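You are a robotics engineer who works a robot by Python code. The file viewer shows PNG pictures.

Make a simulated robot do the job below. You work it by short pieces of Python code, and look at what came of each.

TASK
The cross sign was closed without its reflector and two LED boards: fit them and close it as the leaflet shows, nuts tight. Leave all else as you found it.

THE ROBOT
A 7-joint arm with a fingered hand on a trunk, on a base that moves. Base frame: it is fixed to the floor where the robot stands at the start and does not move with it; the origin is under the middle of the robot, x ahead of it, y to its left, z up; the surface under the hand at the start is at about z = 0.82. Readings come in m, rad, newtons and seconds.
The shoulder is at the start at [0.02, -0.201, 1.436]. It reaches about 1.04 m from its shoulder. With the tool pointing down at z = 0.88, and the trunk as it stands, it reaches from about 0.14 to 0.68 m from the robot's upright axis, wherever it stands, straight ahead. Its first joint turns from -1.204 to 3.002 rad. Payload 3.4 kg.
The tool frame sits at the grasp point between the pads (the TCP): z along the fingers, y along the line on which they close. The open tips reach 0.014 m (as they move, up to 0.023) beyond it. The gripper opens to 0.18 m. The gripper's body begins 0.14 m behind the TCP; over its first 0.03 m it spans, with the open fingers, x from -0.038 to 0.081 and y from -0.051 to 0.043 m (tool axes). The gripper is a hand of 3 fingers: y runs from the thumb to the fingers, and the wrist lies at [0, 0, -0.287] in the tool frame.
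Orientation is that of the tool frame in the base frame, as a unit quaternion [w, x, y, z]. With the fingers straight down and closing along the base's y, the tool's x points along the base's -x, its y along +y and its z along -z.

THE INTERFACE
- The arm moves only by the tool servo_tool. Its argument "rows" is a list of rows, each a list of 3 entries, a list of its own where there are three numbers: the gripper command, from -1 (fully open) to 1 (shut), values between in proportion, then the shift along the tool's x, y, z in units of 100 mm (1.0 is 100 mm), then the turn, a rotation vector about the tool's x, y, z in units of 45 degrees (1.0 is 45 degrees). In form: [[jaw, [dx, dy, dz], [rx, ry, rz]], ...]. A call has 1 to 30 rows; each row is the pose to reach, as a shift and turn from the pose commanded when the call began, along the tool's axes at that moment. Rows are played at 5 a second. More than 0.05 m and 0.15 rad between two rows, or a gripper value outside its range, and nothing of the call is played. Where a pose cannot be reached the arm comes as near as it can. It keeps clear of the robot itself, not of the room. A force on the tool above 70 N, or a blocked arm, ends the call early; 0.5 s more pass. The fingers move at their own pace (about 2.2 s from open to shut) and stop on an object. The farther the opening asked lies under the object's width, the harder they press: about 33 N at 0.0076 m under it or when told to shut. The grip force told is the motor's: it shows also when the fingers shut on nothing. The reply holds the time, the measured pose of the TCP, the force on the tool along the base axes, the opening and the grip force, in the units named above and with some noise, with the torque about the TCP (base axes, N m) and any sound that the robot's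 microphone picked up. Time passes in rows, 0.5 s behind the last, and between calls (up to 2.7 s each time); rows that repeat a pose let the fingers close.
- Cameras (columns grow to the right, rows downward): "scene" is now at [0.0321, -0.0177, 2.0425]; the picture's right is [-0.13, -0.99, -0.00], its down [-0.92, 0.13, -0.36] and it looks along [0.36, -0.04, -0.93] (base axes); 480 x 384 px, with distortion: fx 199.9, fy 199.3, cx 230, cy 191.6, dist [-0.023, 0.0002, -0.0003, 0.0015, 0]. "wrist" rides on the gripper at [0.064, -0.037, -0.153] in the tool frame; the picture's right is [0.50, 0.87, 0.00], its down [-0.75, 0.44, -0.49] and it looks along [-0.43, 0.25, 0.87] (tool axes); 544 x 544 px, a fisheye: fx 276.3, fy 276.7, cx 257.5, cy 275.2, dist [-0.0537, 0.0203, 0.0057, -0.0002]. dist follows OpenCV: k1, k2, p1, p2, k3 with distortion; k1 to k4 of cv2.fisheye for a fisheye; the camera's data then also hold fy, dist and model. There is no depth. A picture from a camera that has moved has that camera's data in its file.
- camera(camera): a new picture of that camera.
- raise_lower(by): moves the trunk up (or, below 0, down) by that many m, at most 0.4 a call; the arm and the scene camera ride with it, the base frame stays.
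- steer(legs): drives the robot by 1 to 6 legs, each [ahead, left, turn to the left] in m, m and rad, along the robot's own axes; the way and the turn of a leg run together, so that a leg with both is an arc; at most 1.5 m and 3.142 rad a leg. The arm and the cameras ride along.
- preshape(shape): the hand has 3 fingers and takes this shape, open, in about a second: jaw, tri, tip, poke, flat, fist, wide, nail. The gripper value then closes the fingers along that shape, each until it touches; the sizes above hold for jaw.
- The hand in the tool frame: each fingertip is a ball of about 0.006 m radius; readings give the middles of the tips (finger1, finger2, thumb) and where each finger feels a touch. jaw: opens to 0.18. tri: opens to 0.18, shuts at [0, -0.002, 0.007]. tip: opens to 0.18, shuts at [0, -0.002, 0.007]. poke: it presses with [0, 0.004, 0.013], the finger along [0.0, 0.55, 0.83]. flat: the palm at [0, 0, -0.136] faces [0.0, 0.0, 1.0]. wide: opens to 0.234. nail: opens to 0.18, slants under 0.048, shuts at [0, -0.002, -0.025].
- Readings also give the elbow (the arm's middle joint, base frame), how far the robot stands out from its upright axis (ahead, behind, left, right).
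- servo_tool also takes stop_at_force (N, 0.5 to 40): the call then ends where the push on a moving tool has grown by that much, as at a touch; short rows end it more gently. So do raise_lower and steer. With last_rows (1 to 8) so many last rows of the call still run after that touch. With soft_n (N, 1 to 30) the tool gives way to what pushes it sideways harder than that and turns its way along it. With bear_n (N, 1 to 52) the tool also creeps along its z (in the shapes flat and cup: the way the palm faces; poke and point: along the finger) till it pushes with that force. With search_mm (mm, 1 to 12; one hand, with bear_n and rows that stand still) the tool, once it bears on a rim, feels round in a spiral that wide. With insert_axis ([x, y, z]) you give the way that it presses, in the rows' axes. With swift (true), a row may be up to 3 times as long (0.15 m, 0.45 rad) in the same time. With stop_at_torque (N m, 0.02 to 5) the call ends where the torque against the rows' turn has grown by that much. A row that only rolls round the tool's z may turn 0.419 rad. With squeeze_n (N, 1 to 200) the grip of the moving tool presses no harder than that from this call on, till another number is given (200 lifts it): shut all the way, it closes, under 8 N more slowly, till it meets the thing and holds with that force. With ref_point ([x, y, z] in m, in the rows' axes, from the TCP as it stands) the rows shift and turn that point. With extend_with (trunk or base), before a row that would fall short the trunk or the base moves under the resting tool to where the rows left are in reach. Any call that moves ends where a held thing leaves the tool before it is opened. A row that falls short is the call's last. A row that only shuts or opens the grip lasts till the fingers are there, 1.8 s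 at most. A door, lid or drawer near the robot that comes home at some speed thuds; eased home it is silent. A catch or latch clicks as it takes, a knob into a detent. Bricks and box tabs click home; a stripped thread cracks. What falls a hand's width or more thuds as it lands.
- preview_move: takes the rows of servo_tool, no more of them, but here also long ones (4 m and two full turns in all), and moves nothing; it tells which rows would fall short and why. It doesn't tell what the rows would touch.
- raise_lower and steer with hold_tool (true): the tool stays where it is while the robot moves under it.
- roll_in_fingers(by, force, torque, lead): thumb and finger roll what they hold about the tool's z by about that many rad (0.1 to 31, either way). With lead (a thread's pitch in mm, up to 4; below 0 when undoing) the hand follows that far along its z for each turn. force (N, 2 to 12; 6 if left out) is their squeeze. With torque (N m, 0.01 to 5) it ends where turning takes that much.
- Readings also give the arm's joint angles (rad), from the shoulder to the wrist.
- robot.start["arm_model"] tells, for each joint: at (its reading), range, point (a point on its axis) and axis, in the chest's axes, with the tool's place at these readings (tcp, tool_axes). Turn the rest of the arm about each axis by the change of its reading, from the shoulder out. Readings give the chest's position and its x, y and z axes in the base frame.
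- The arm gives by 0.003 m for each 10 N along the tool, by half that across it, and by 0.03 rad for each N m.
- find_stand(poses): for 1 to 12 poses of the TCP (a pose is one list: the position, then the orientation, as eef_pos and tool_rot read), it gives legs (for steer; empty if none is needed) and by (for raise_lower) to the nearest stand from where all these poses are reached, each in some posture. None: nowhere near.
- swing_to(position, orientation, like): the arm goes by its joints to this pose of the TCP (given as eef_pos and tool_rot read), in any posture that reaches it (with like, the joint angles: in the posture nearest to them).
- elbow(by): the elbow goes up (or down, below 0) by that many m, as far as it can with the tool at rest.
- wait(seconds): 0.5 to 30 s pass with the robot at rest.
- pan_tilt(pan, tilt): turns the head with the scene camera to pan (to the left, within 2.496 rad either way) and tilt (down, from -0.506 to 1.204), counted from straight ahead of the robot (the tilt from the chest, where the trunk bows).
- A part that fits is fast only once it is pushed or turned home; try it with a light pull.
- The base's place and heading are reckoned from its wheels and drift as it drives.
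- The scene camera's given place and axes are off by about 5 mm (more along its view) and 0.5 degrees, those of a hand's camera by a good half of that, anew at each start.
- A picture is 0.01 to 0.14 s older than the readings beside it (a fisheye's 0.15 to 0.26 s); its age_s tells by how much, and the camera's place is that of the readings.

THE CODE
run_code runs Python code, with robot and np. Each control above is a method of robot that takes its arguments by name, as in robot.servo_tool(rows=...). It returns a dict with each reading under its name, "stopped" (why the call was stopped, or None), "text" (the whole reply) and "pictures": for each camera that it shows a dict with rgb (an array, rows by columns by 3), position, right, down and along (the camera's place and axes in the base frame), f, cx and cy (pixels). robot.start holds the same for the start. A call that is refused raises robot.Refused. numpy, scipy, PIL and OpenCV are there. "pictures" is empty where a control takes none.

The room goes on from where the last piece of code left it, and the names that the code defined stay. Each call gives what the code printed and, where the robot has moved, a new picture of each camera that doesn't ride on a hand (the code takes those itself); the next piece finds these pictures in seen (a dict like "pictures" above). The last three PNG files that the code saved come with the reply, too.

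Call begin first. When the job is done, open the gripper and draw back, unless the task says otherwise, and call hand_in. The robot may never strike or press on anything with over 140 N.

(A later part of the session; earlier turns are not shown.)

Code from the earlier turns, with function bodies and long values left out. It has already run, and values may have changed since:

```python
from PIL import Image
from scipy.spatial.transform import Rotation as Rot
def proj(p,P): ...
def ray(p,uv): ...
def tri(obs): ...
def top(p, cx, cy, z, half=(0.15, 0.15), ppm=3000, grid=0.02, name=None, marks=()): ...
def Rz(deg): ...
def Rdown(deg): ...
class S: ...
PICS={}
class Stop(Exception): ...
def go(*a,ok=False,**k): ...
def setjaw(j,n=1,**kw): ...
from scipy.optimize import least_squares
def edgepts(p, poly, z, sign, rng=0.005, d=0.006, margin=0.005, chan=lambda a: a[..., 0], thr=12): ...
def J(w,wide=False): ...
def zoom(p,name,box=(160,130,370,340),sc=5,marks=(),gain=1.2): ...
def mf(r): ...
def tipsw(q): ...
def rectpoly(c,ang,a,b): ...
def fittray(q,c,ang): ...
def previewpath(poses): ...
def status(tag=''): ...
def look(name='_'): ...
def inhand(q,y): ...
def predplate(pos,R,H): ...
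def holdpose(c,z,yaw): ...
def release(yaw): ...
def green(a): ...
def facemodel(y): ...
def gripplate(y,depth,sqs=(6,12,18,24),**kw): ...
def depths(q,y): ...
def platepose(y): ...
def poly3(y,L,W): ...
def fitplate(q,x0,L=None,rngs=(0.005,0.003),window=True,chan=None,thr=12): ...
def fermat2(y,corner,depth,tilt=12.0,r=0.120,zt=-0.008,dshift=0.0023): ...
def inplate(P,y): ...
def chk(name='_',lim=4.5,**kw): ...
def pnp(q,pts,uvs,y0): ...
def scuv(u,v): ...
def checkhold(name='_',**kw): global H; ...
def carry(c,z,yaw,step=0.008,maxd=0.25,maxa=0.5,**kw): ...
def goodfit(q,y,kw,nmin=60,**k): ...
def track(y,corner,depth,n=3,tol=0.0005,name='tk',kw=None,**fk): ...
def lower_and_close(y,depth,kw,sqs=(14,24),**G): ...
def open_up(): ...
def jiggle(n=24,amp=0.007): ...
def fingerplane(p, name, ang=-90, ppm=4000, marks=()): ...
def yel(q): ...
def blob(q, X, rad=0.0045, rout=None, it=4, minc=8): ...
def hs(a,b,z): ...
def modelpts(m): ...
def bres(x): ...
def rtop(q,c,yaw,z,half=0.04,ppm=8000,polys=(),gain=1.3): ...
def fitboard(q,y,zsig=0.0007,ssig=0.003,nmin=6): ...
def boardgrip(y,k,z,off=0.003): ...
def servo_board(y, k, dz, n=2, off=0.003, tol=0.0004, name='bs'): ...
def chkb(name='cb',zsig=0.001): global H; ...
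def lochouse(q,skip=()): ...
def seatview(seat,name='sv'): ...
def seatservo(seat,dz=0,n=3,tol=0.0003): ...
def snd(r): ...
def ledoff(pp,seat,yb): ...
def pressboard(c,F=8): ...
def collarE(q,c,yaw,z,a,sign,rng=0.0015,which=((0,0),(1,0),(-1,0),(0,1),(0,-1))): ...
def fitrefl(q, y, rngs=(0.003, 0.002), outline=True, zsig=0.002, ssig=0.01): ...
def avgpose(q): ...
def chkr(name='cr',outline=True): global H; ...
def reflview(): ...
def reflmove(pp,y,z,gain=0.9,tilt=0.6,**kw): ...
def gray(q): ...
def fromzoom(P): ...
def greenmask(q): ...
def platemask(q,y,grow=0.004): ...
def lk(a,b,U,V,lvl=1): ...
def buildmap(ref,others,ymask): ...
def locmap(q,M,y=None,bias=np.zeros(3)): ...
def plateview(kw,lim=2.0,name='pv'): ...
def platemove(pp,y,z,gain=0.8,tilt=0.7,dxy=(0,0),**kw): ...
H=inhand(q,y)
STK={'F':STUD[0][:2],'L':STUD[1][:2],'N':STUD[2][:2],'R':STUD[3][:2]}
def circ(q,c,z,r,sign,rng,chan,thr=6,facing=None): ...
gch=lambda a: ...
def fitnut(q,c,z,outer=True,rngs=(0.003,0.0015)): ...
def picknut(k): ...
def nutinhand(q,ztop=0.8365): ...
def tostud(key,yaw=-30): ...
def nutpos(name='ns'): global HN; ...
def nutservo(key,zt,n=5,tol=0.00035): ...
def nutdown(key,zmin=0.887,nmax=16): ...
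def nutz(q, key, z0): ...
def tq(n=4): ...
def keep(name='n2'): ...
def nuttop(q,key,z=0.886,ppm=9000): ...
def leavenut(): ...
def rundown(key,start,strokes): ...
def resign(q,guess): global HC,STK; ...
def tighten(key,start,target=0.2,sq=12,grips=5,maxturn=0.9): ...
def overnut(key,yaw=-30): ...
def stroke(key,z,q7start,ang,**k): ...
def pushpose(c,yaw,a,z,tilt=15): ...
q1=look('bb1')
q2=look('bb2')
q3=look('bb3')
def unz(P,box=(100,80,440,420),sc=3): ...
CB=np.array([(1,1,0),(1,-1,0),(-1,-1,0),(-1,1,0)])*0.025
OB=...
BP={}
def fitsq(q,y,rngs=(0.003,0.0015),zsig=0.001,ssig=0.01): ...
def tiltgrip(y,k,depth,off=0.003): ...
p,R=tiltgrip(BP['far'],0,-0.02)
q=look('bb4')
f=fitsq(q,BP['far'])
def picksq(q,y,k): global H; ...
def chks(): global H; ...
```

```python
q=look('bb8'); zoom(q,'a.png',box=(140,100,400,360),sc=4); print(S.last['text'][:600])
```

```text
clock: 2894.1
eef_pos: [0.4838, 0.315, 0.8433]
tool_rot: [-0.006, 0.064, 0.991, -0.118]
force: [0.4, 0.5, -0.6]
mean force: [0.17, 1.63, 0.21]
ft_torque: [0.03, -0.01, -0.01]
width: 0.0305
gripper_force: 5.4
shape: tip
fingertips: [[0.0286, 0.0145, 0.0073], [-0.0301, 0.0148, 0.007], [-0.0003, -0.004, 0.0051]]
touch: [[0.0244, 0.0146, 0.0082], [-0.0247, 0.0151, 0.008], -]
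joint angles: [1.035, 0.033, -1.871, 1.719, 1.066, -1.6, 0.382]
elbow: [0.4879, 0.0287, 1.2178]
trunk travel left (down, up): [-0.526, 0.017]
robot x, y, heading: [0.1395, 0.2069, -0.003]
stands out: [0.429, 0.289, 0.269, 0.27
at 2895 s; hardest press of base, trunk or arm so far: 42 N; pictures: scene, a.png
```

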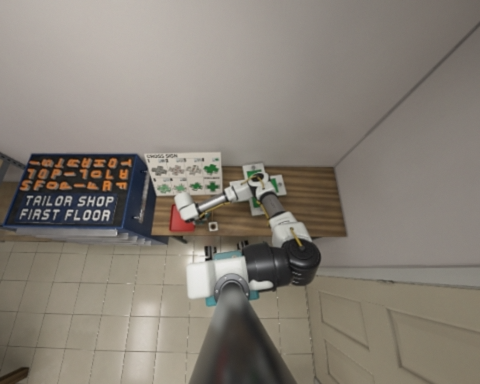

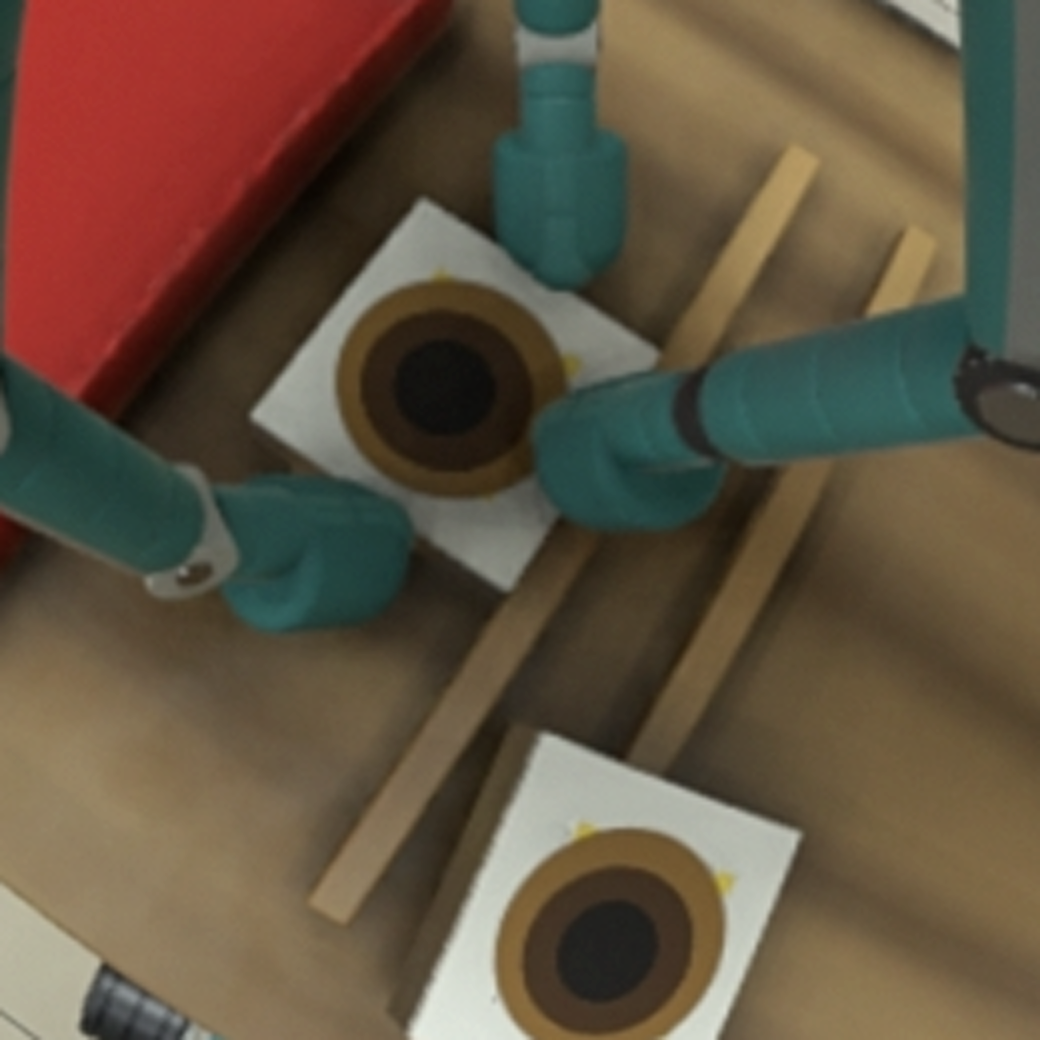

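```python
def g(y):
    c,Rp=platepose(y); return (proj(q,c+CB@Rp.T)-unz([(423,197),(660,355),(511,592),(249,415)],box=(140,100,400,360),sc=4)).ravel()
s=least_squares(g,[0.485,0.33,0.833,-7,0,0],x_scale=[1e-3]*3+[0.3,0.01,0.01]); print(s.x,s.fun)
f=fitsq(q,s.x,zsig=0.002,ssig=0.05); y=f[0]; print(f,inplate(tipsw(q),y).tolist())
```

```text
[ 0.48627766  0.32934391  0.8322308  -7.5085267  -0.02291788  0.02792272] [ 0.12472762 -0.0807913  -0.00656382  0.14128307  0.05559464 -0.23002882 -0.17356494  0.17153125]
(array([ 0.48621243,  0.32958378,  0.83222919, -7.72722009,  0.00613646,  0.0006295 ]), 0.03, 31) [[-28.5, -2.5, 0.5], [30.2, -1.9, 0.6], [0.5, -19.8, 6.9]]
at 2895 s; hardest press of base, trunk or arm so far: 42 N; pictures: none, as the robot has not moved
```

```python
setjaw(1,2,squeeze_n=2); setjaw(J(0.066),6)
q=look('bb9'); f=fitsq(q,y); y=f[0]; print(f,inplate(tipsw(q),y).tolist())
def pinchpose(q,y,depth):
    c,Rp=platepose(y); return c-[0,0,depth]-q['R']@np.array([0,0.0168,0.007])
for i in range(2):
    r=go(S.cp+(pinchpose(q,y,0.0028)-q['eef'])*0.9,step=0.001,stop_at_force=2,hold=2,ok=True)
    q=look('bb9'); f=fitsq(q,y); y=f[0]; print(f,inplate(tipsw(q),y).tolist())
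    if r['stopped'] or np.linalg.norm(pinchpose(q,y,0.0028)-q['eef'])<0.0008: break
r=setjaw(J(0.049),12,squeeze_n=6); status('pinch')
q=look('bb9'); f=fitsq(q,y); y=f[0]; print(f,inplate(tipsw(q),y).tolist())
zoom(q,'a.png',box=(140,100,400,360),sc=4)
```

```text
(array([ 0.48617126,  0.32960379,  0.8322899 , -7.75937866,  0.00712915, -0.00010254]), 0.03, 48) [[-33.8, 2.8, -0.3], [34.6, 2.8, -1.5], [0.3, -54.4, 13.6]]
t=2901 pos [0.4839 0.3148 0.839 ] yaw -7.4 z [-0.029 -0.233 -0.972] F [0.3, -0.4, 0.2] T [-0.02, 0.0, 0.0] w 0.0666 gf 0.1 stop None snd 
(array([ 0.48604788,  0.32971093,  0.83177532, -7.72918376,  0.0069024 , -0.00072319]), 0.03, 49) [[-33.8, 3.4, -3.2], [34.6, 3.4, -4.3], [0.3, -53.8, 10.7]]
pinch w 0.0503 gf 0.0 F [0.47 1.39 0.13] T [-0.01, 0.04, 0.01] 
    tips [[0.029, 0.0166, 0.008], [-0.0295, 0.0159, 0.0065], [0.0004, -0.0306, 0.0074]] 
    touch [[0.0261, 0.0163, 0.0083], [-0.0248, 0.0158, 0.0066], None]
(array([ 0.48586914,  0.32964084,  0.83176858, -7.80145363,  0.0069652 , -0.00067638]), 0.02, 44) [[-28.6, -0.5, -2.8], [30.0, 0.1, -2.3], [0.5, -45.5, 7.9]]
at 2906 s; hardest press of base, trunk or arm so far: 42 N; pictures: scene, a.png
```

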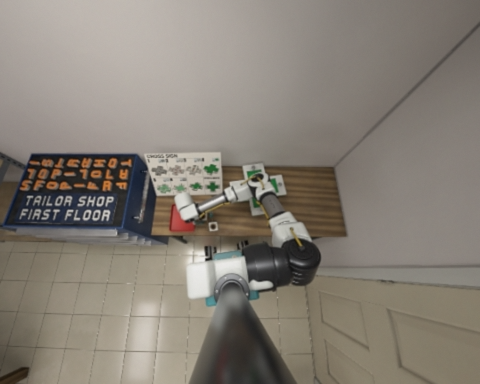

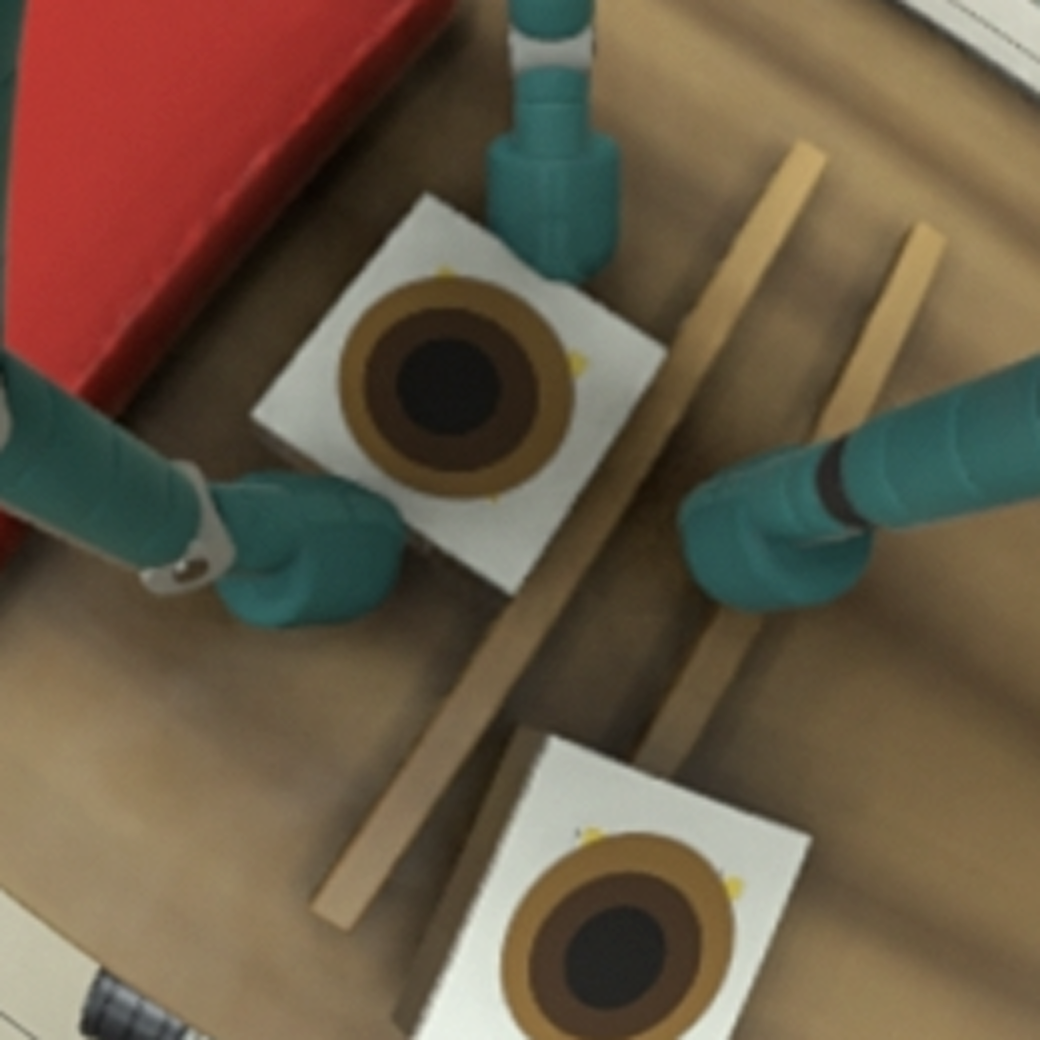

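```python
y[4:]=0; H=inhand(q,y)
go(S.cp+[0,0.001,0.004],step=0.001,hold=3); q,y=chks()
assert y[2]>0.8335
go(S.cp+[0,0,0.010],step=0.002,hold=2); q,y=chks()
def putsq(q,y,tgt,yaw):
    dy=(yaw-y[3]+45)%90-45; dR=Rz(dy); c=y[:3]; pn=np.r_[tgt,c[2]]+dR@(q['eef']-c)
    go(S.cp+pn-q['eef'],dR@S.cR,step=0.005,rstep=0.04,hold=2,stop_at_force=2.5); q,y=chks()
    r=go(S.cp+np.r_[(np.array(tgt)-y[:2])*0.8,0.8372-y[2]-0.002],step=0.001,hold=2,stop_at_force=2,ok=True)
    q=look('bb7'); f=fitsq(q,np.r_[tgt,0.838,y[3],0,0],rngs=(0.004,0.002),ssig=0.05); print(f,mf(S.last)); return q,f[0]
q,y=putsq(q,y,(0.526,0.280),-7.7)
zoom(q,'a.png',box=(140,100,400,360),sc=4)
```

```text
t=2908 pos [0.4861 0.3164 0.8433] yaw -7.4 z [-0.029 -0.233 -0.972] F [0.9, 0.4, 0.1] T [-0.01, 0.02, -0.01] w 0.0497 gf 0.1 stop None snd 
sq [ 0.4867  0.3299  0.8363 -7.842   0.0118  0.1042] (0.03, 44) slip [ 0.24 -1.   -0.02] [103.7   3.4  -0.8] 0.0499 [ 0.27  1.25 -0.64]
t=2911 pos [0.4833 0.3158 0.8542] yaw -7.4 z [-0.029 -0.233 -0.972] F [0.6, -0.4, 0.2] T [-0.04, 0.02, -0.05] w 0.0499 gf 0.0 stop None snd 
sq [ 0.485   0.329   0.8474 -7.9824  0.011   0.0368] (0.04, 44) slip [-0.07  0.07 -0.1 ] [-65.6  -8.4  -1.7] 0.0497 [ 0.18  0.14 -0.23]
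t=2914 pos [0.5254 0.2672 0.8533] yaw -7.4 z [-0.029 -0.233 -0.972] F [0.2, -0.1, 0.2] T [-0.01, 0.0, 0.01] w 0.0497 gf 0.0 stop None snd 
sq [ 0.526   0.2806  0.8464 -8.2789  0.0146  0.0319] (0.03, 43) slip [-0.    0.26 -0.06] [-3.9 -4.2 -5.7] 0.0497 [-0.11 -0.32 -0.67]
t=2917 pos [0.5252 0.2649 0.8479] yaw -7.4 z [-0.029 -0.233 -0.972] F [0.9, -0.7, 0.6] T [0.0, -0.01, 0.01] w 0.0496 gf 0.1 stop stopped in row 10: the force on the tool changed by as much as was asked; the commanded pose now lies on the row's line, as far along as the tool got snd 
(array([ 0.52663605,  0.2792581 ,  0.83992926, -7.64321197,  0.00875443,  0.0007809 ]), 0.04, 41) [-0.27 -0.48  0.8 ]
at 2918 s; hardest press of base, trunk or arm so far: 42 N; pictures: scene, a.png
```

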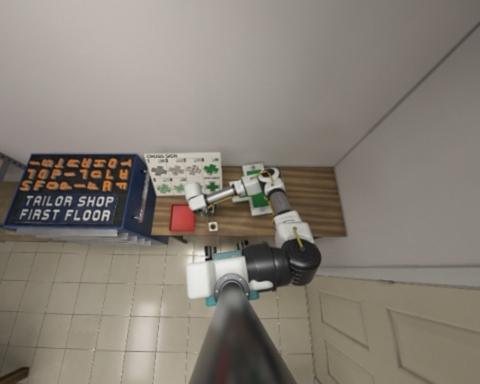

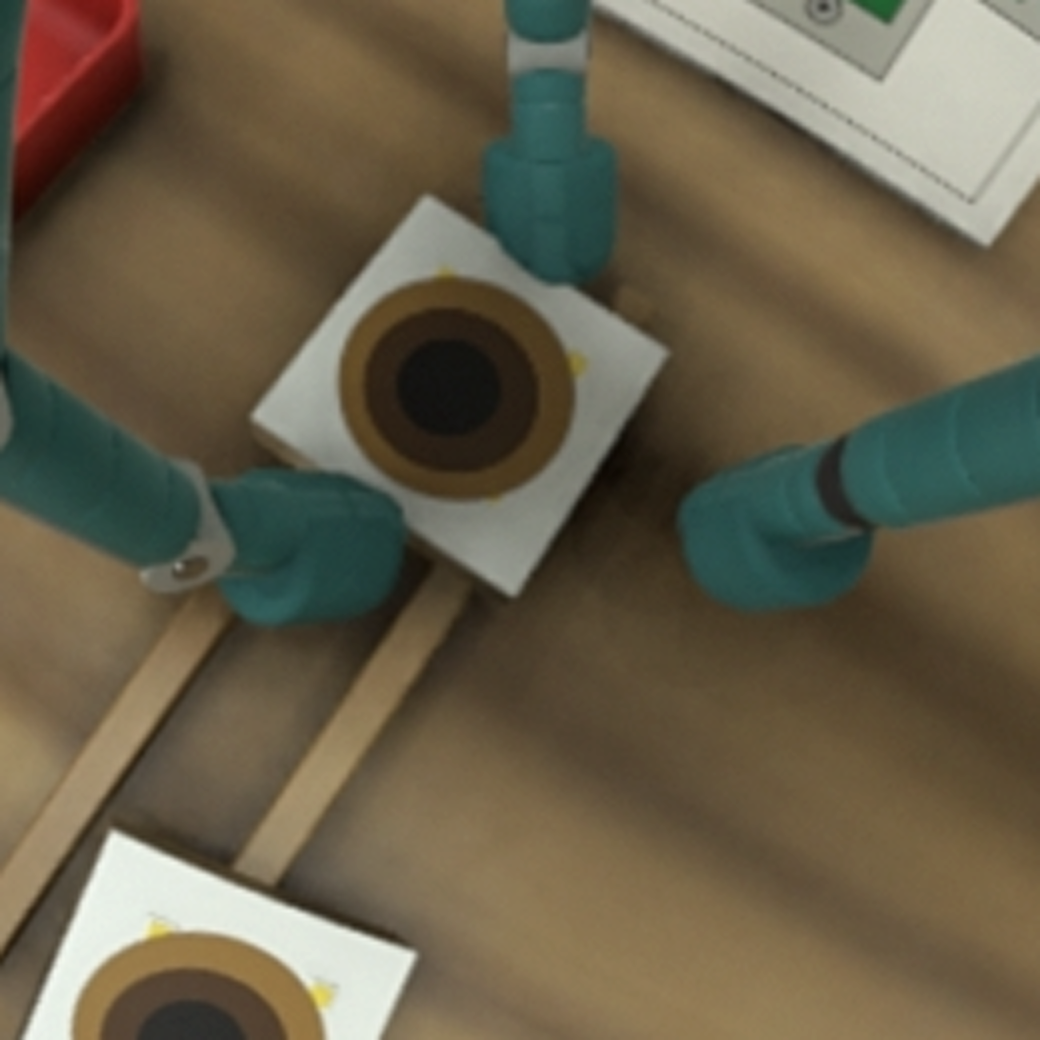

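```python
setjaw(J(0.066),6); go(S.cp+[0,0.003,0.03],step=0.003,stop_at_force=2.5,hold=1)
q=look('bb10'); print(fitsq(q,y))
go(S.cp+[0,0,0.02],step=0.01,hold=0,quiet=True)
y=np.r_[0.4144,0.272,0.8395,1.85,0.028,0.263]; R=Rdown(1.85)
def pinchpose(q,y,depth):
    c,Rp=platepose(y); return c-Rp[:,2]*0.0028-[0,0,depth-0.0028]-q['R']@np.array([0,0.0168,0.007])
go(pinchpose({'R':R},y,-0.04),R,step=0.015,rstep=0.05,hold=0,quiet=True)
go(pinchpose({'R':R},y,-0.018),R,step=0.005,hold=2,stop_at_force=2.5)
q=look('bb11'); f=fitsq(q,y); y=f[0]; print(f,inplate(tipsw(q),y).tolist())
for dep in (-0.008,0.0026,0.0026):
    r=go(S.cp+(pinchpose(q,y,dep)-q['eef'])*0.9,step=0.0015,stop_at_force=2,hold=2,ok=True)
    q=look('bb9'); f=fitsq(q,y); y=f[0]; print(f,inplate(tipsw(q),y).tolist(),r.get('touch'))
    if r['stopped'] or np.linalg.norm(pinchpose(q,y,0.0026)-q['eef'])<0.0008: break
zoom(q,'a.png',box=(140,100,400,360),sc=4)
```

```text
t=2924 pos [0.5257 0.269  0.8783] yaw -7.0 z [-0.022 -0.232 -0.973] F [-0.1, 0.2, 0.0] T [-0.06, 0.01, -0.02] w 0.0658 gf 0.1 stop None snd 
Traceback (most recent call last):
  File "code197", line 2, in <module>
    q=look('bb10'); print(fitsq(q,y))
                          ~~~~~^^^^^
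  File "code191", line 7, in fitsq
    if len(E)<18: raise Stop('few edges %d'%len(E))
                  ^^^^^^^^^^^^^^^^^^^^^^^^^^^^^^^^^
Stop: few edges 0
at 2924 s; hardest press of base, trunk or arm so far: 42 N; pictures: scene
```

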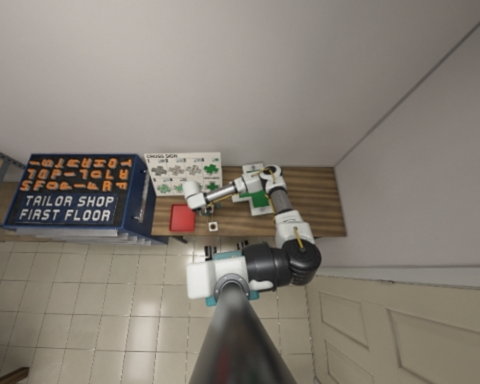

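```python
import inspect
q=look('cc1')
from PIL import Image
Image.fromarray(np.ascontiguousarray(PICS['bb10']['rgb'][::-1,::-1])).resize((1088,1088),Image.LANCZOS).save('a.png')
Image.fromarray(np.ascontiguousarray(PICS['cc1']['rgb'][::-1,::-1])).resize((1088,1088),Image.LANCZOS).save('b.png')
print(S.last['text'])
```

```text
clock: 2924.9
eef_pos: [0.526, 0.2689, 0.8783]
tool_rot: [-0.004, 0.061, 0.991, -0.118]
force: [0.5, 0.2, -0.2]
mean force: [0.18, 0.11, -0.13]
ft_torque: [0.01, 0.01, 0.01]
width: 0.0658
gripper_force: 0.2
shape: tip
fingertips: [[0.0327, 0.0193, 0.0068], [-0.0341, 0.0195, 0.007], [-0.0004, -0.0392, 0.0084]]
joint angles: [1.11, 0.155, -1.826, 1.808, 1.107, -1.618, 0.312]
elbow: [0.5004, -0.0216, 1.2444]
trunk travel left (down, up): [-0.526, 0.016]
robot x, y, heading: [0.1394, 0.2069, -0.003]
stands out: [0.463, 0.288, 0.269, 0.298]
chest position: [0.1447, 0.2057, 1.4199]
chest axes: [[1.0, 0.0017, -0.0028], [-0.0017, 1.0, 0.0018], [0.0028, -0.0018, 1.0]]
head pan, tilt: [-0.134, 1.201]
hardest press of base, trunk or arm so far: 42 N
stops so far: 4, the hardest at 75 N
at 2925 s; hardest press of base, trunk or arm so far: 42 N; pictures: scene, a.png, b.png
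```

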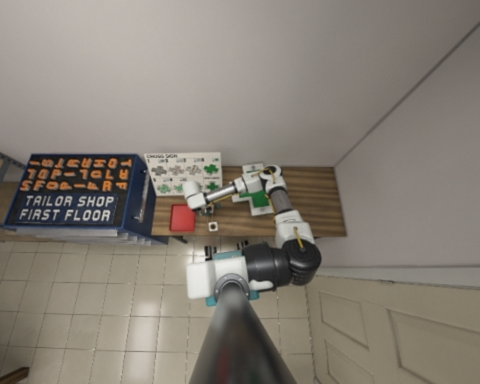

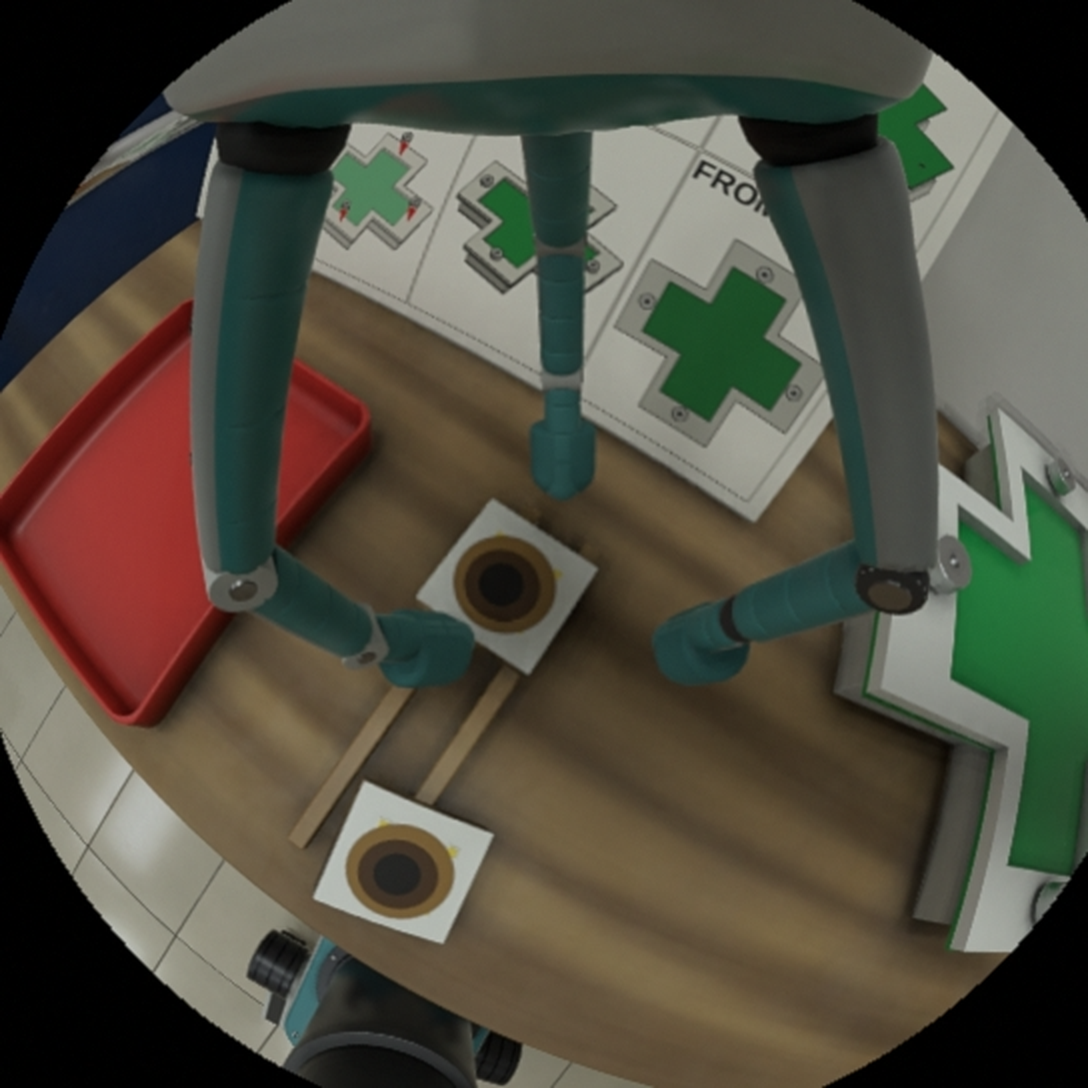

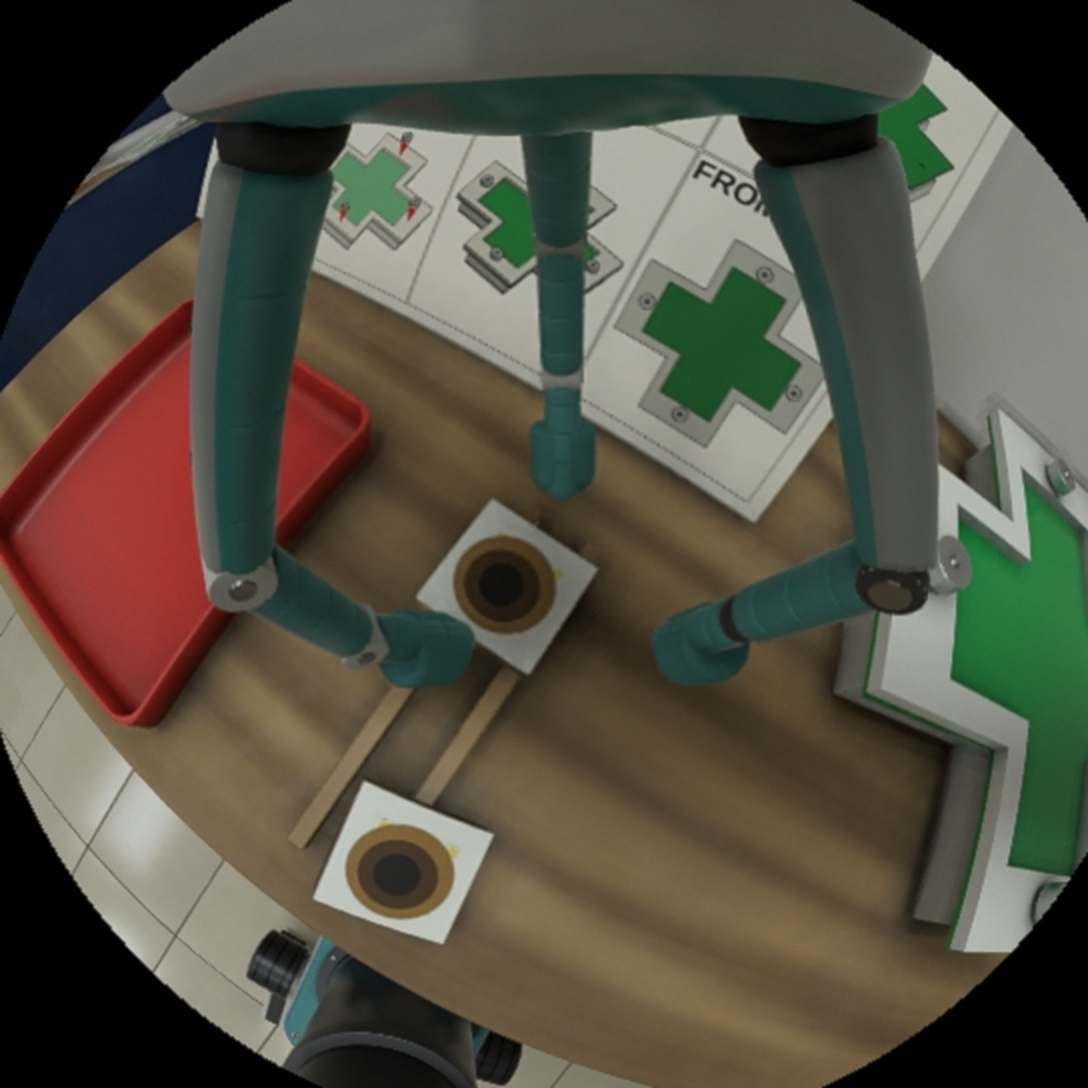

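```python
q=PICS['cc1']
top(q,0.48,0.28,0.840,half=(0.11,0.08),ppm=5000,grid=0.02,name='a.png',marks=[(0.526,0.280),(0.437,0.292)])
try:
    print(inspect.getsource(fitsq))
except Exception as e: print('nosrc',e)
import dis
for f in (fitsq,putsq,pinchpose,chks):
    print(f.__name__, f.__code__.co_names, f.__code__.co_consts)
print(y)
```

```text
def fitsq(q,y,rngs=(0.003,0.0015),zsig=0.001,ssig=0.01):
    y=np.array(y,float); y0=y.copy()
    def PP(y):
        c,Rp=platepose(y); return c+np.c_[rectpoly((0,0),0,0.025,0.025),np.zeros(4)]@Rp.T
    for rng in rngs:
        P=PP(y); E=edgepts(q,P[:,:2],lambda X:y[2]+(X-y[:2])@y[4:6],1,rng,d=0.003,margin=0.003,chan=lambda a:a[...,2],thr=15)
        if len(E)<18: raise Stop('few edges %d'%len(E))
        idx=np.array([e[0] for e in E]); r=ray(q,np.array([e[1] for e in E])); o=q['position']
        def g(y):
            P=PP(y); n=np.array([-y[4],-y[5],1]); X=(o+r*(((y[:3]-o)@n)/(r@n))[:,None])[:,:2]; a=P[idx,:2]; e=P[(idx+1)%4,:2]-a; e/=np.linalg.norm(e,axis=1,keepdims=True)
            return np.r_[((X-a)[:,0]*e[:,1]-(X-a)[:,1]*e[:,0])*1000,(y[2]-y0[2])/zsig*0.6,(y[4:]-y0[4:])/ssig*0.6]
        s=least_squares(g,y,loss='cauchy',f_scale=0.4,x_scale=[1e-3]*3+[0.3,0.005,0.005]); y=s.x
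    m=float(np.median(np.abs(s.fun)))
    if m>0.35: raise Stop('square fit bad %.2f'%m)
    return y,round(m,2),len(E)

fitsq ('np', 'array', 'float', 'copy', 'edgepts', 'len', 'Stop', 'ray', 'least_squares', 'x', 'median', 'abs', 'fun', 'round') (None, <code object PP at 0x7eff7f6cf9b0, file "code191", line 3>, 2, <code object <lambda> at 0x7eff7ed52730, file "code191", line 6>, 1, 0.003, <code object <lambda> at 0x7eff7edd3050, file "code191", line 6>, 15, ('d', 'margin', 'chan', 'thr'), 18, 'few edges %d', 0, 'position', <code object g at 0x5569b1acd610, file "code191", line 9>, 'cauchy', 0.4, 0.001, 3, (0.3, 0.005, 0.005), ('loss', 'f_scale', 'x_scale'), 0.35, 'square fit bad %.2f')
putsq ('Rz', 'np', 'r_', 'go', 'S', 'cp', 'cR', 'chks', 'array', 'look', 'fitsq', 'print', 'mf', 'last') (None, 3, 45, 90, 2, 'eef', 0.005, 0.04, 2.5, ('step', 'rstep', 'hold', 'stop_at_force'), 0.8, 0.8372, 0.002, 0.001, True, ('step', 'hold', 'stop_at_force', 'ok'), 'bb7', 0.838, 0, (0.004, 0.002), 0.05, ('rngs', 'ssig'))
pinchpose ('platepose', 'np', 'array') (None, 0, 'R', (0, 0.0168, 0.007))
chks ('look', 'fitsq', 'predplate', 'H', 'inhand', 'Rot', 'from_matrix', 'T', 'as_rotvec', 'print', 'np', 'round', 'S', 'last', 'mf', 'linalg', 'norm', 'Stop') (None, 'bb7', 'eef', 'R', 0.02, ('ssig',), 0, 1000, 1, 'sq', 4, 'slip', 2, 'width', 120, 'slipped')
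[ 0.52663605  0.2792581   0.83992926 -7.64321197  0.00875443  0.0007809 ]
at 2925 s; hardest press of base, trunk or arm so far: 42 N; pictures: a.png
```

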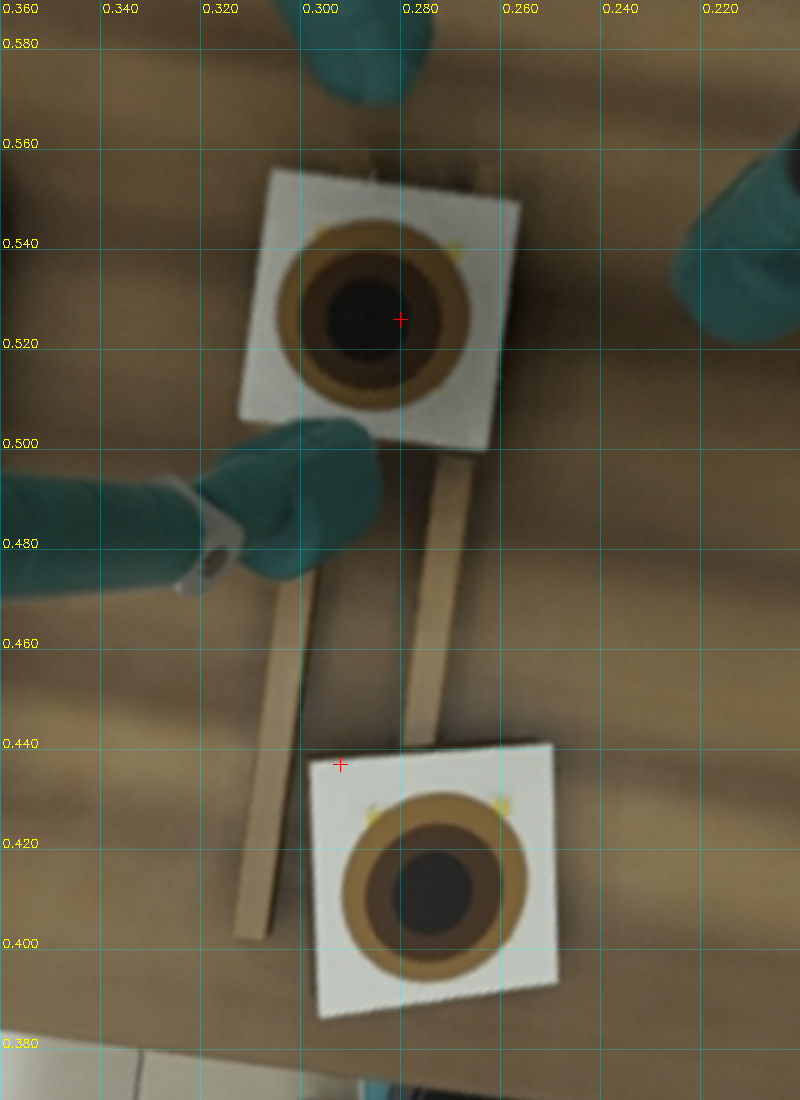

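```python
q=PICS['cc1']
print(fitsq(q,[0.528,0.284,0.840,-7.6,0,0],rngs=(0.004,0.002),ssig=0.05))
print(fitsq(q,[0.4144,0.272,0.8395,1.85,0.028,0.263],rngs=(0.004,0.002),ssig=0.05))
print(STK)
```

```text
(array([ 0.52745368,  0.28408112,  0.84128087, -7.76384896,  0.00940349, -0.00114768]), 0.03, 50)
(array([0.41468479, 0.27223892, 0.84022751, 1.83023913, 0.03276277, 0.27841815]), 0.03, 60)
{'F': array([ 0.75067291, -0.02475474]), 'L': array([0.60585772, 0.11225973]), 'N': array([ 0.46938731, -0.032207  ]), 'R': array([ 0.61420039, -0.16855671])}
at 2925 s; hardest press of base, trunk or arm so far: 42 N; pictures: none, as the robot has not moved
```

```python
yN=fitsq(q,[0.4144,0.272,0.8395,1.85,0.028,0.263],rngs=(0.004,0.002),ssig=0.05)[0]
R=Rdown(1.85)
go(S.cp+[0,0,0.015],S.cR,step=0.01,stop_at_force=4)
pt=yN[:3]-[0,0,0.0028]-R@np.array([0,0.0168,0.007]); print(pt)
go(np.r_[pt[:2],0.885],R,step=0.015,rstep=0.06,hold=3,stop_at_force=4)
q=look('cc2'); f=fitsq(q,yN,rngs=(0.004,0.002),ssig=0.05); print(f); yN=f[0]
print(np.round(tipsw(q),4), q['eef'])
zoom(q,'a.png',(100,100,440,440),3)
```

```text
t=2926 pos [0.5248 0.2676 0.8923] yaw -7.0 z [-0.022 -0.232 -0.973] F [-0.7, 0.1, -1.2] T [-0.03, 0.0, 0.02] w 0.0658 gf 0.2 stop None snd 
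[0.41522715 0.25544768 0.84442751]
t=2931 pos [0.4144 0.2549 0.8844] yaw 2.3 z [ 0.004  0.    -1.   ] F [0.7, -0.6, -0.4] T [-0.02, -0.02, -0.02] w 0.0658 gf 0.2 stop None snd 
(array([0.41509272, 0.27248029, 0.84076999, 1.50900264, 0.04348157, 0.28067934]), 0.04, 52)
[[0.3806 0.2728 0.8775]
 [0.4486 0.2765 0.8778]
 [0.4173 0.2166 0.8763]] [0.41528236 0.25570494 0.88466009]
at 2932 s; hardest press of base, trunk or arm so far: 42 N; pictures: scene, a.png
```

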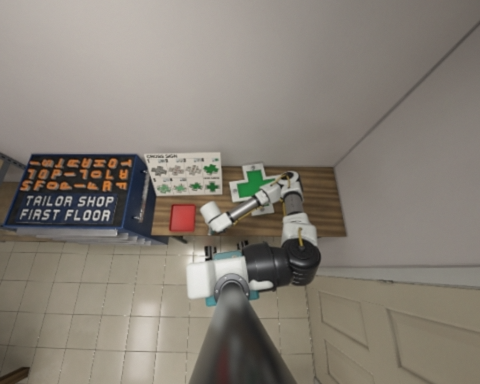

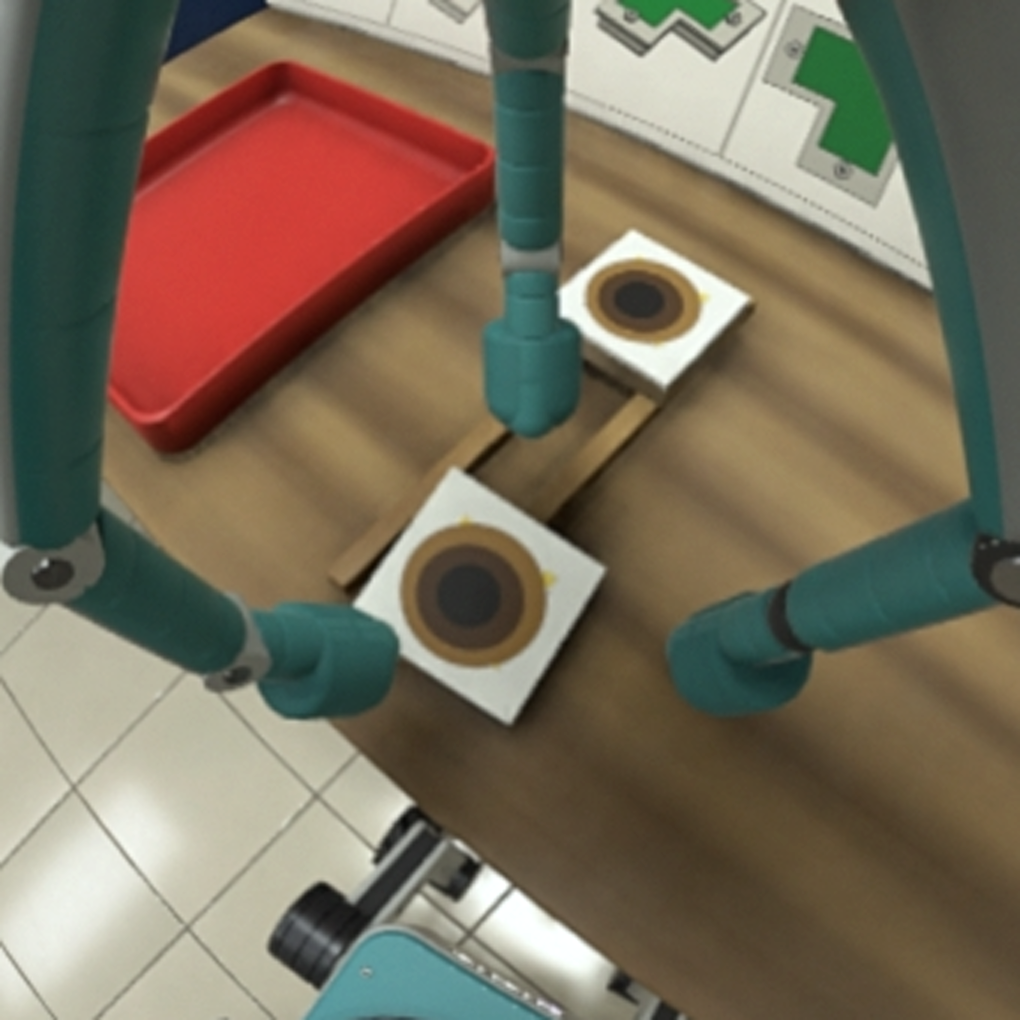

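```python
pt=pinchpose(q,yN,0.0028); print(pt)
go(S.cp+(pt-q['eef'])*[1,1,0]+[0,0,-0.02],S.cR,step=0.01,stop_at_force=2.5)
go(S.cp+[0,0,pt[2]-q['eef'][2]+0.02],S.cR,step=0.003,hold=2,stop_at_force=2)
q=look('cc3'); f=fitsq(q,yN,rngs=(0.004,0.002),ssig=0.02); print(f); yN=f[0]
c,Rp=platepose(yN); print(np.round((tipsw(q)-c)@Rp*1000,1), np.round(tipsw(q),4), pinchpose(q,yN,0.0028)-q['eef'])
zoom(q,'a.png',(100,100,440,440),3)
```

```text
[0.41572392 0.25569172 0.84496895]
t=2933 pos [0.4155 0.2554 0.8649] yaw 2.3 z [ 0.002  0.    -1.   ] F [0.7, 0.0, 0.0] T [0.0, -0.02, 0.0] w 0.0658 gf 0.1 stop None snd 
t=2935 pos [0.4161 0.256  0.8448] yaw 2.3 z [ 0.004  0.    -1.   ] F [0.5, -0.1, 0.2] T [-0.04, 0.01, 0.01] w 0.0658 gf 0.2 stop None snd 
(array([0.41380536, 0.27174746, 0.84043873, 1.58363447, 0.03970944, 0.28184313]), 0.03, 46)
[[-32.4   1.4  -2.1]
 [ 35.6   2.4  -5.5]
 [  2.6 -54.5  10.5]] [[0.3815 0.2727 0.8372]
 [0.4495 0.2766 0.8375]
 [0.4181 0.2166 0.836 ]] [-0.00169066 -0.0007531   0.00027712]
at 2936 s; hardest press of base, trunk or arm so far: 42 N; pictures: scene, a.png
```

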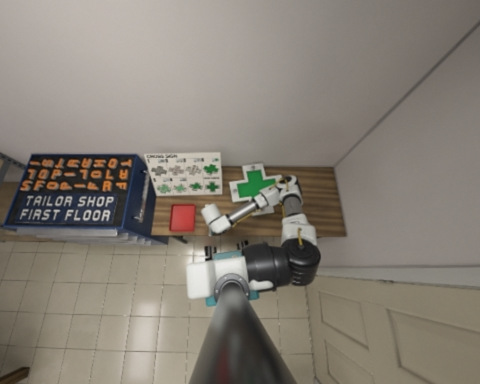

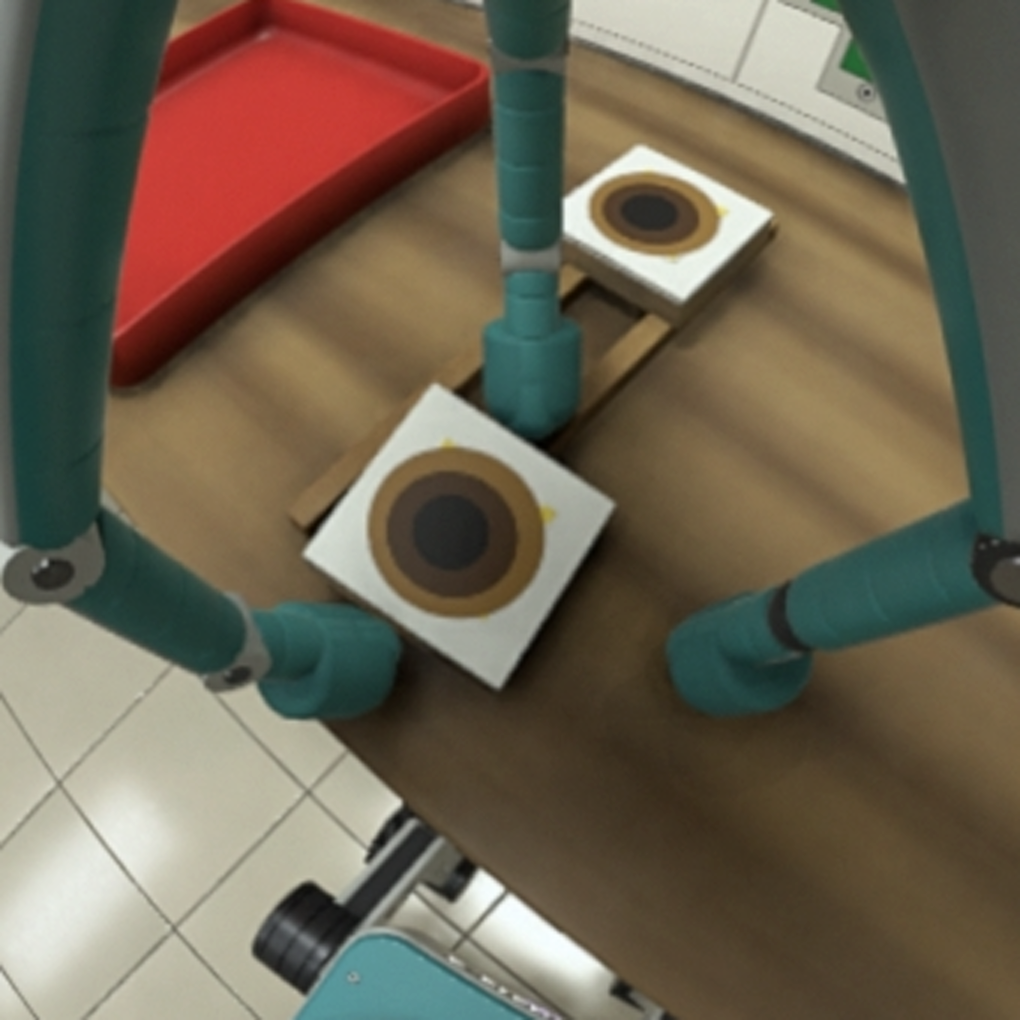

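```python
go(S.cp+[-0.0016,-0.0003,-0.0005],S.cR,step=0.002,hold=2,stop_at_force=2.5)
r=setjaw(J(0.049),12,squeeze_n=6); print(r['text'])
q=look('cc4'); f=fitsq(q,yN,rngs=(0.004,0.002),ssig=0.03); print(f); yN=f[0]
c,Rp=platepose(yN); print(np.round((tipsw(q)-c)@Rp*1000,1))
H=inhand(q,yN)
zoom(q,'a.png',(100,100,440,440),3)
```

```text
t=2936 pos [0.4154 0.2558 0.8436] yaw 2.3 z [ 0.004  0.    -1.   ] F [-0.1, 0.5, 0.2] T [-0.02, 0.02, -0.01] w 0.0658 gf 0.0 stop None snd 
clock: 2940.2
eef_pos: [0.4154, 0.2558, 0.8438]
tool_rot: [0.002, -0.02, 1.0, 0.0]
force: [-0.4, 0.3, 0.5]
mean force: [0.03, -0.02, 0.18]
ft_torque: [0.01, -0.01, 0.03]
width: 0.0501
gripper_force: 0.0
shape: tip
fingertips: [[0.0281, 0.0157, 0.0084], [-0.0289, 0.0153, 0.0076], [-0.0001, -0.0307, 0.0069]]
touch: [[0.0256, 0.0159, 0.0065], [-0.0249, 0.0155, 0.0087], -]
joint angles: [0.976, 0.358, -1.967, 2.14, 0.763, -1.436, 0.351]
elbow: [0.4595, -0.096, 1.2054]
joints allow a turn about the tool's z of: [3.665, -3.84]
trunk travel left (down, up): [-0.526, 0.016]
robot x, y, heading: [0.1394, 0.2069, -0.003]
stands out: [0.407, 0.288, 0.269, 0.384]
chest position: [0.1431, 0.2046, 1.4204]
chest axes: [[1.0, 0.0017, -0.0022], [-0.0017, 1.0, 0.0026], [0.0022, -0.0026, 1.0]]
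head pan, tilt: [-0.134, 1.201]
hardest press of base, trunk or arm so far: 42 N
stops so far: 4, the hardest at 75 N
(array([0.41420528, 0.27029137, 0.83912897, 1.42086653, 0.02787697, 0.26905102]), 0.05, 39)
[[-28.2   0.8  -2.8]
 [ 29.6  -0.1  -5. ]
 [  1.5 -44.5   8.5]]
at 2941 s; hardest press of base, trunk or arm so far: 42 N; pictures: scene, a.png
```

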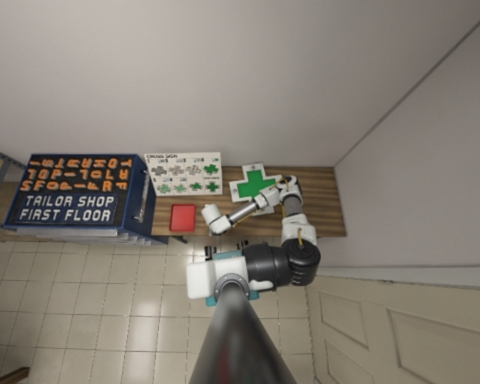

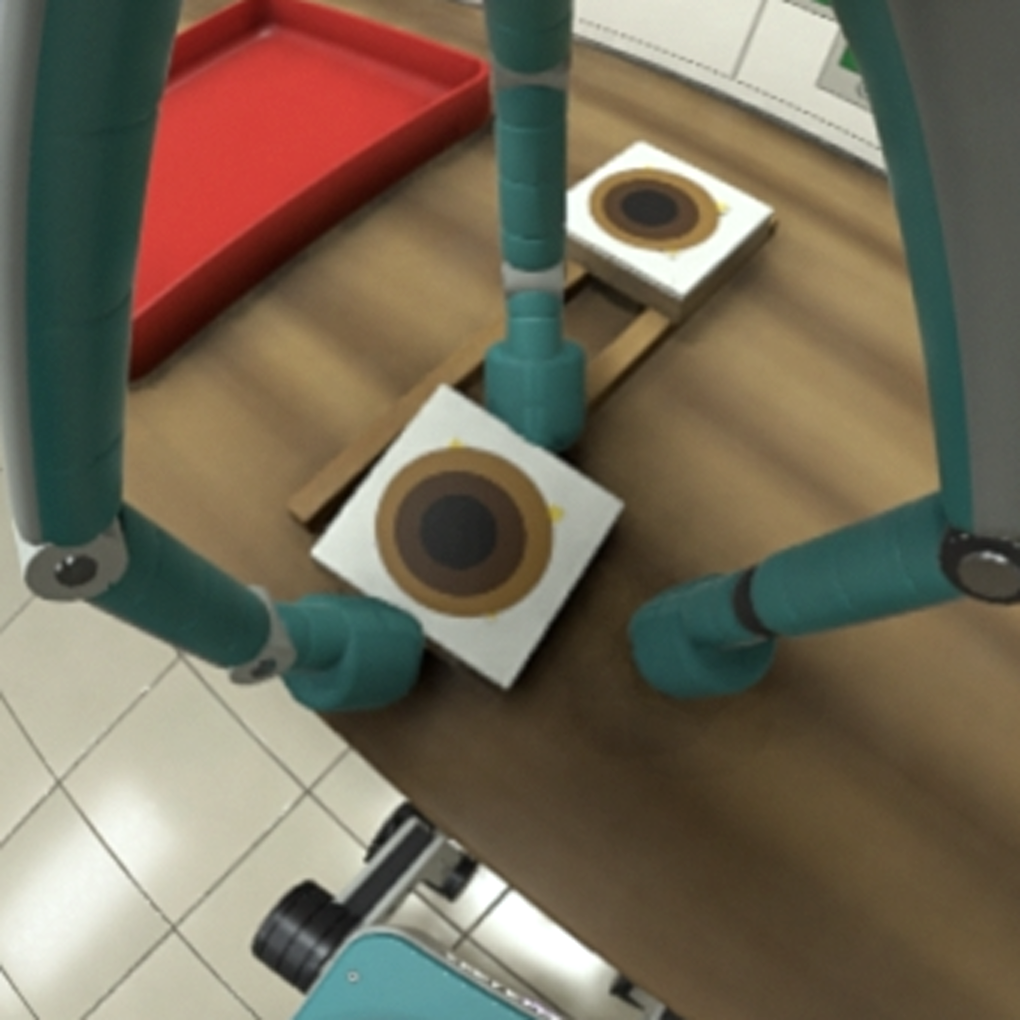

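```python
def chk2():
    global H
    q=look('bb7'); y0=predplate(q['eef'],q['R'],H); best=None
    for s in (y0[5],0.2,0.1,0.0,-0.1):
        yy=np.array(y0,float); yy[5]=s
        try:
            f=fitsq(q,yy,rngs=(0.004,0.002),ssig=0.06)
            if best is None or f[1]/f[2]<best[1]/best[2]: best=f
        except Stop as e: pass
    if best is None: raise Stop('no fit')
    H2=inhand(q,best[0]); print('sq',np.round(best[0],4),best[1:],'slip',np.round((H2[0]-H[0])*1000,1),np.round(Rot.from_matrix(H[1].T@H2[1]).as_rotvec()*1000),S.last['width'],mf(S.last))
    if np.linalg.norm(H2[0]-H[0])>0.004: raise Stop('slipped')
    H=H2; return q,best[0]
go(S.cp+[0,0,0.005],S.cR,step=0.0015,hold=2); q,yN=chk2()
go(S.cp+[0,0,0.009],S.cR,step=0.002,hold=2); q,yN=chk2()
zoom(q,'a.png',(100,100,440,440),3)
```

```text
t=2943 pos [0.415  0.2544 0.8489] yaw 2.3 z [ 0.004  0.    -1.   ] F [-0.2, 0.1, -0.2] T [0.02, 0.01, -0.02] w 0.05 gf 0.0 stop None snd 
sq [0.4137 0.269  0.8448 1.4637 0.0291 0.2552] (0.03, 39) slip [-0.  -0.2  0.1] [-13.  -1.   1.] 0.05 [ 0.18  0.04 -0.38]
t=2945 pos [0.4137 0.2541 0.8573] yaw 2.3 z [ 0.004  0.    -1.   ] F [0.6, 0.8, -0.5] T [-0.04, -0.02, 0.0] w 0.05 gf 0.1 stop None snd 
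sq [0.4128 0.2692 0.8537 1.4246 0.0318 0.246 ] (0.03, 43) slip [-0.   0.1  0. ] [-8. -2.  0.] 0.05 [ 0.07  0.33 -0.17]
at 2946 s; hardest press of base, trunk or arm so far: 42 N; pictures: scene, a.png
```

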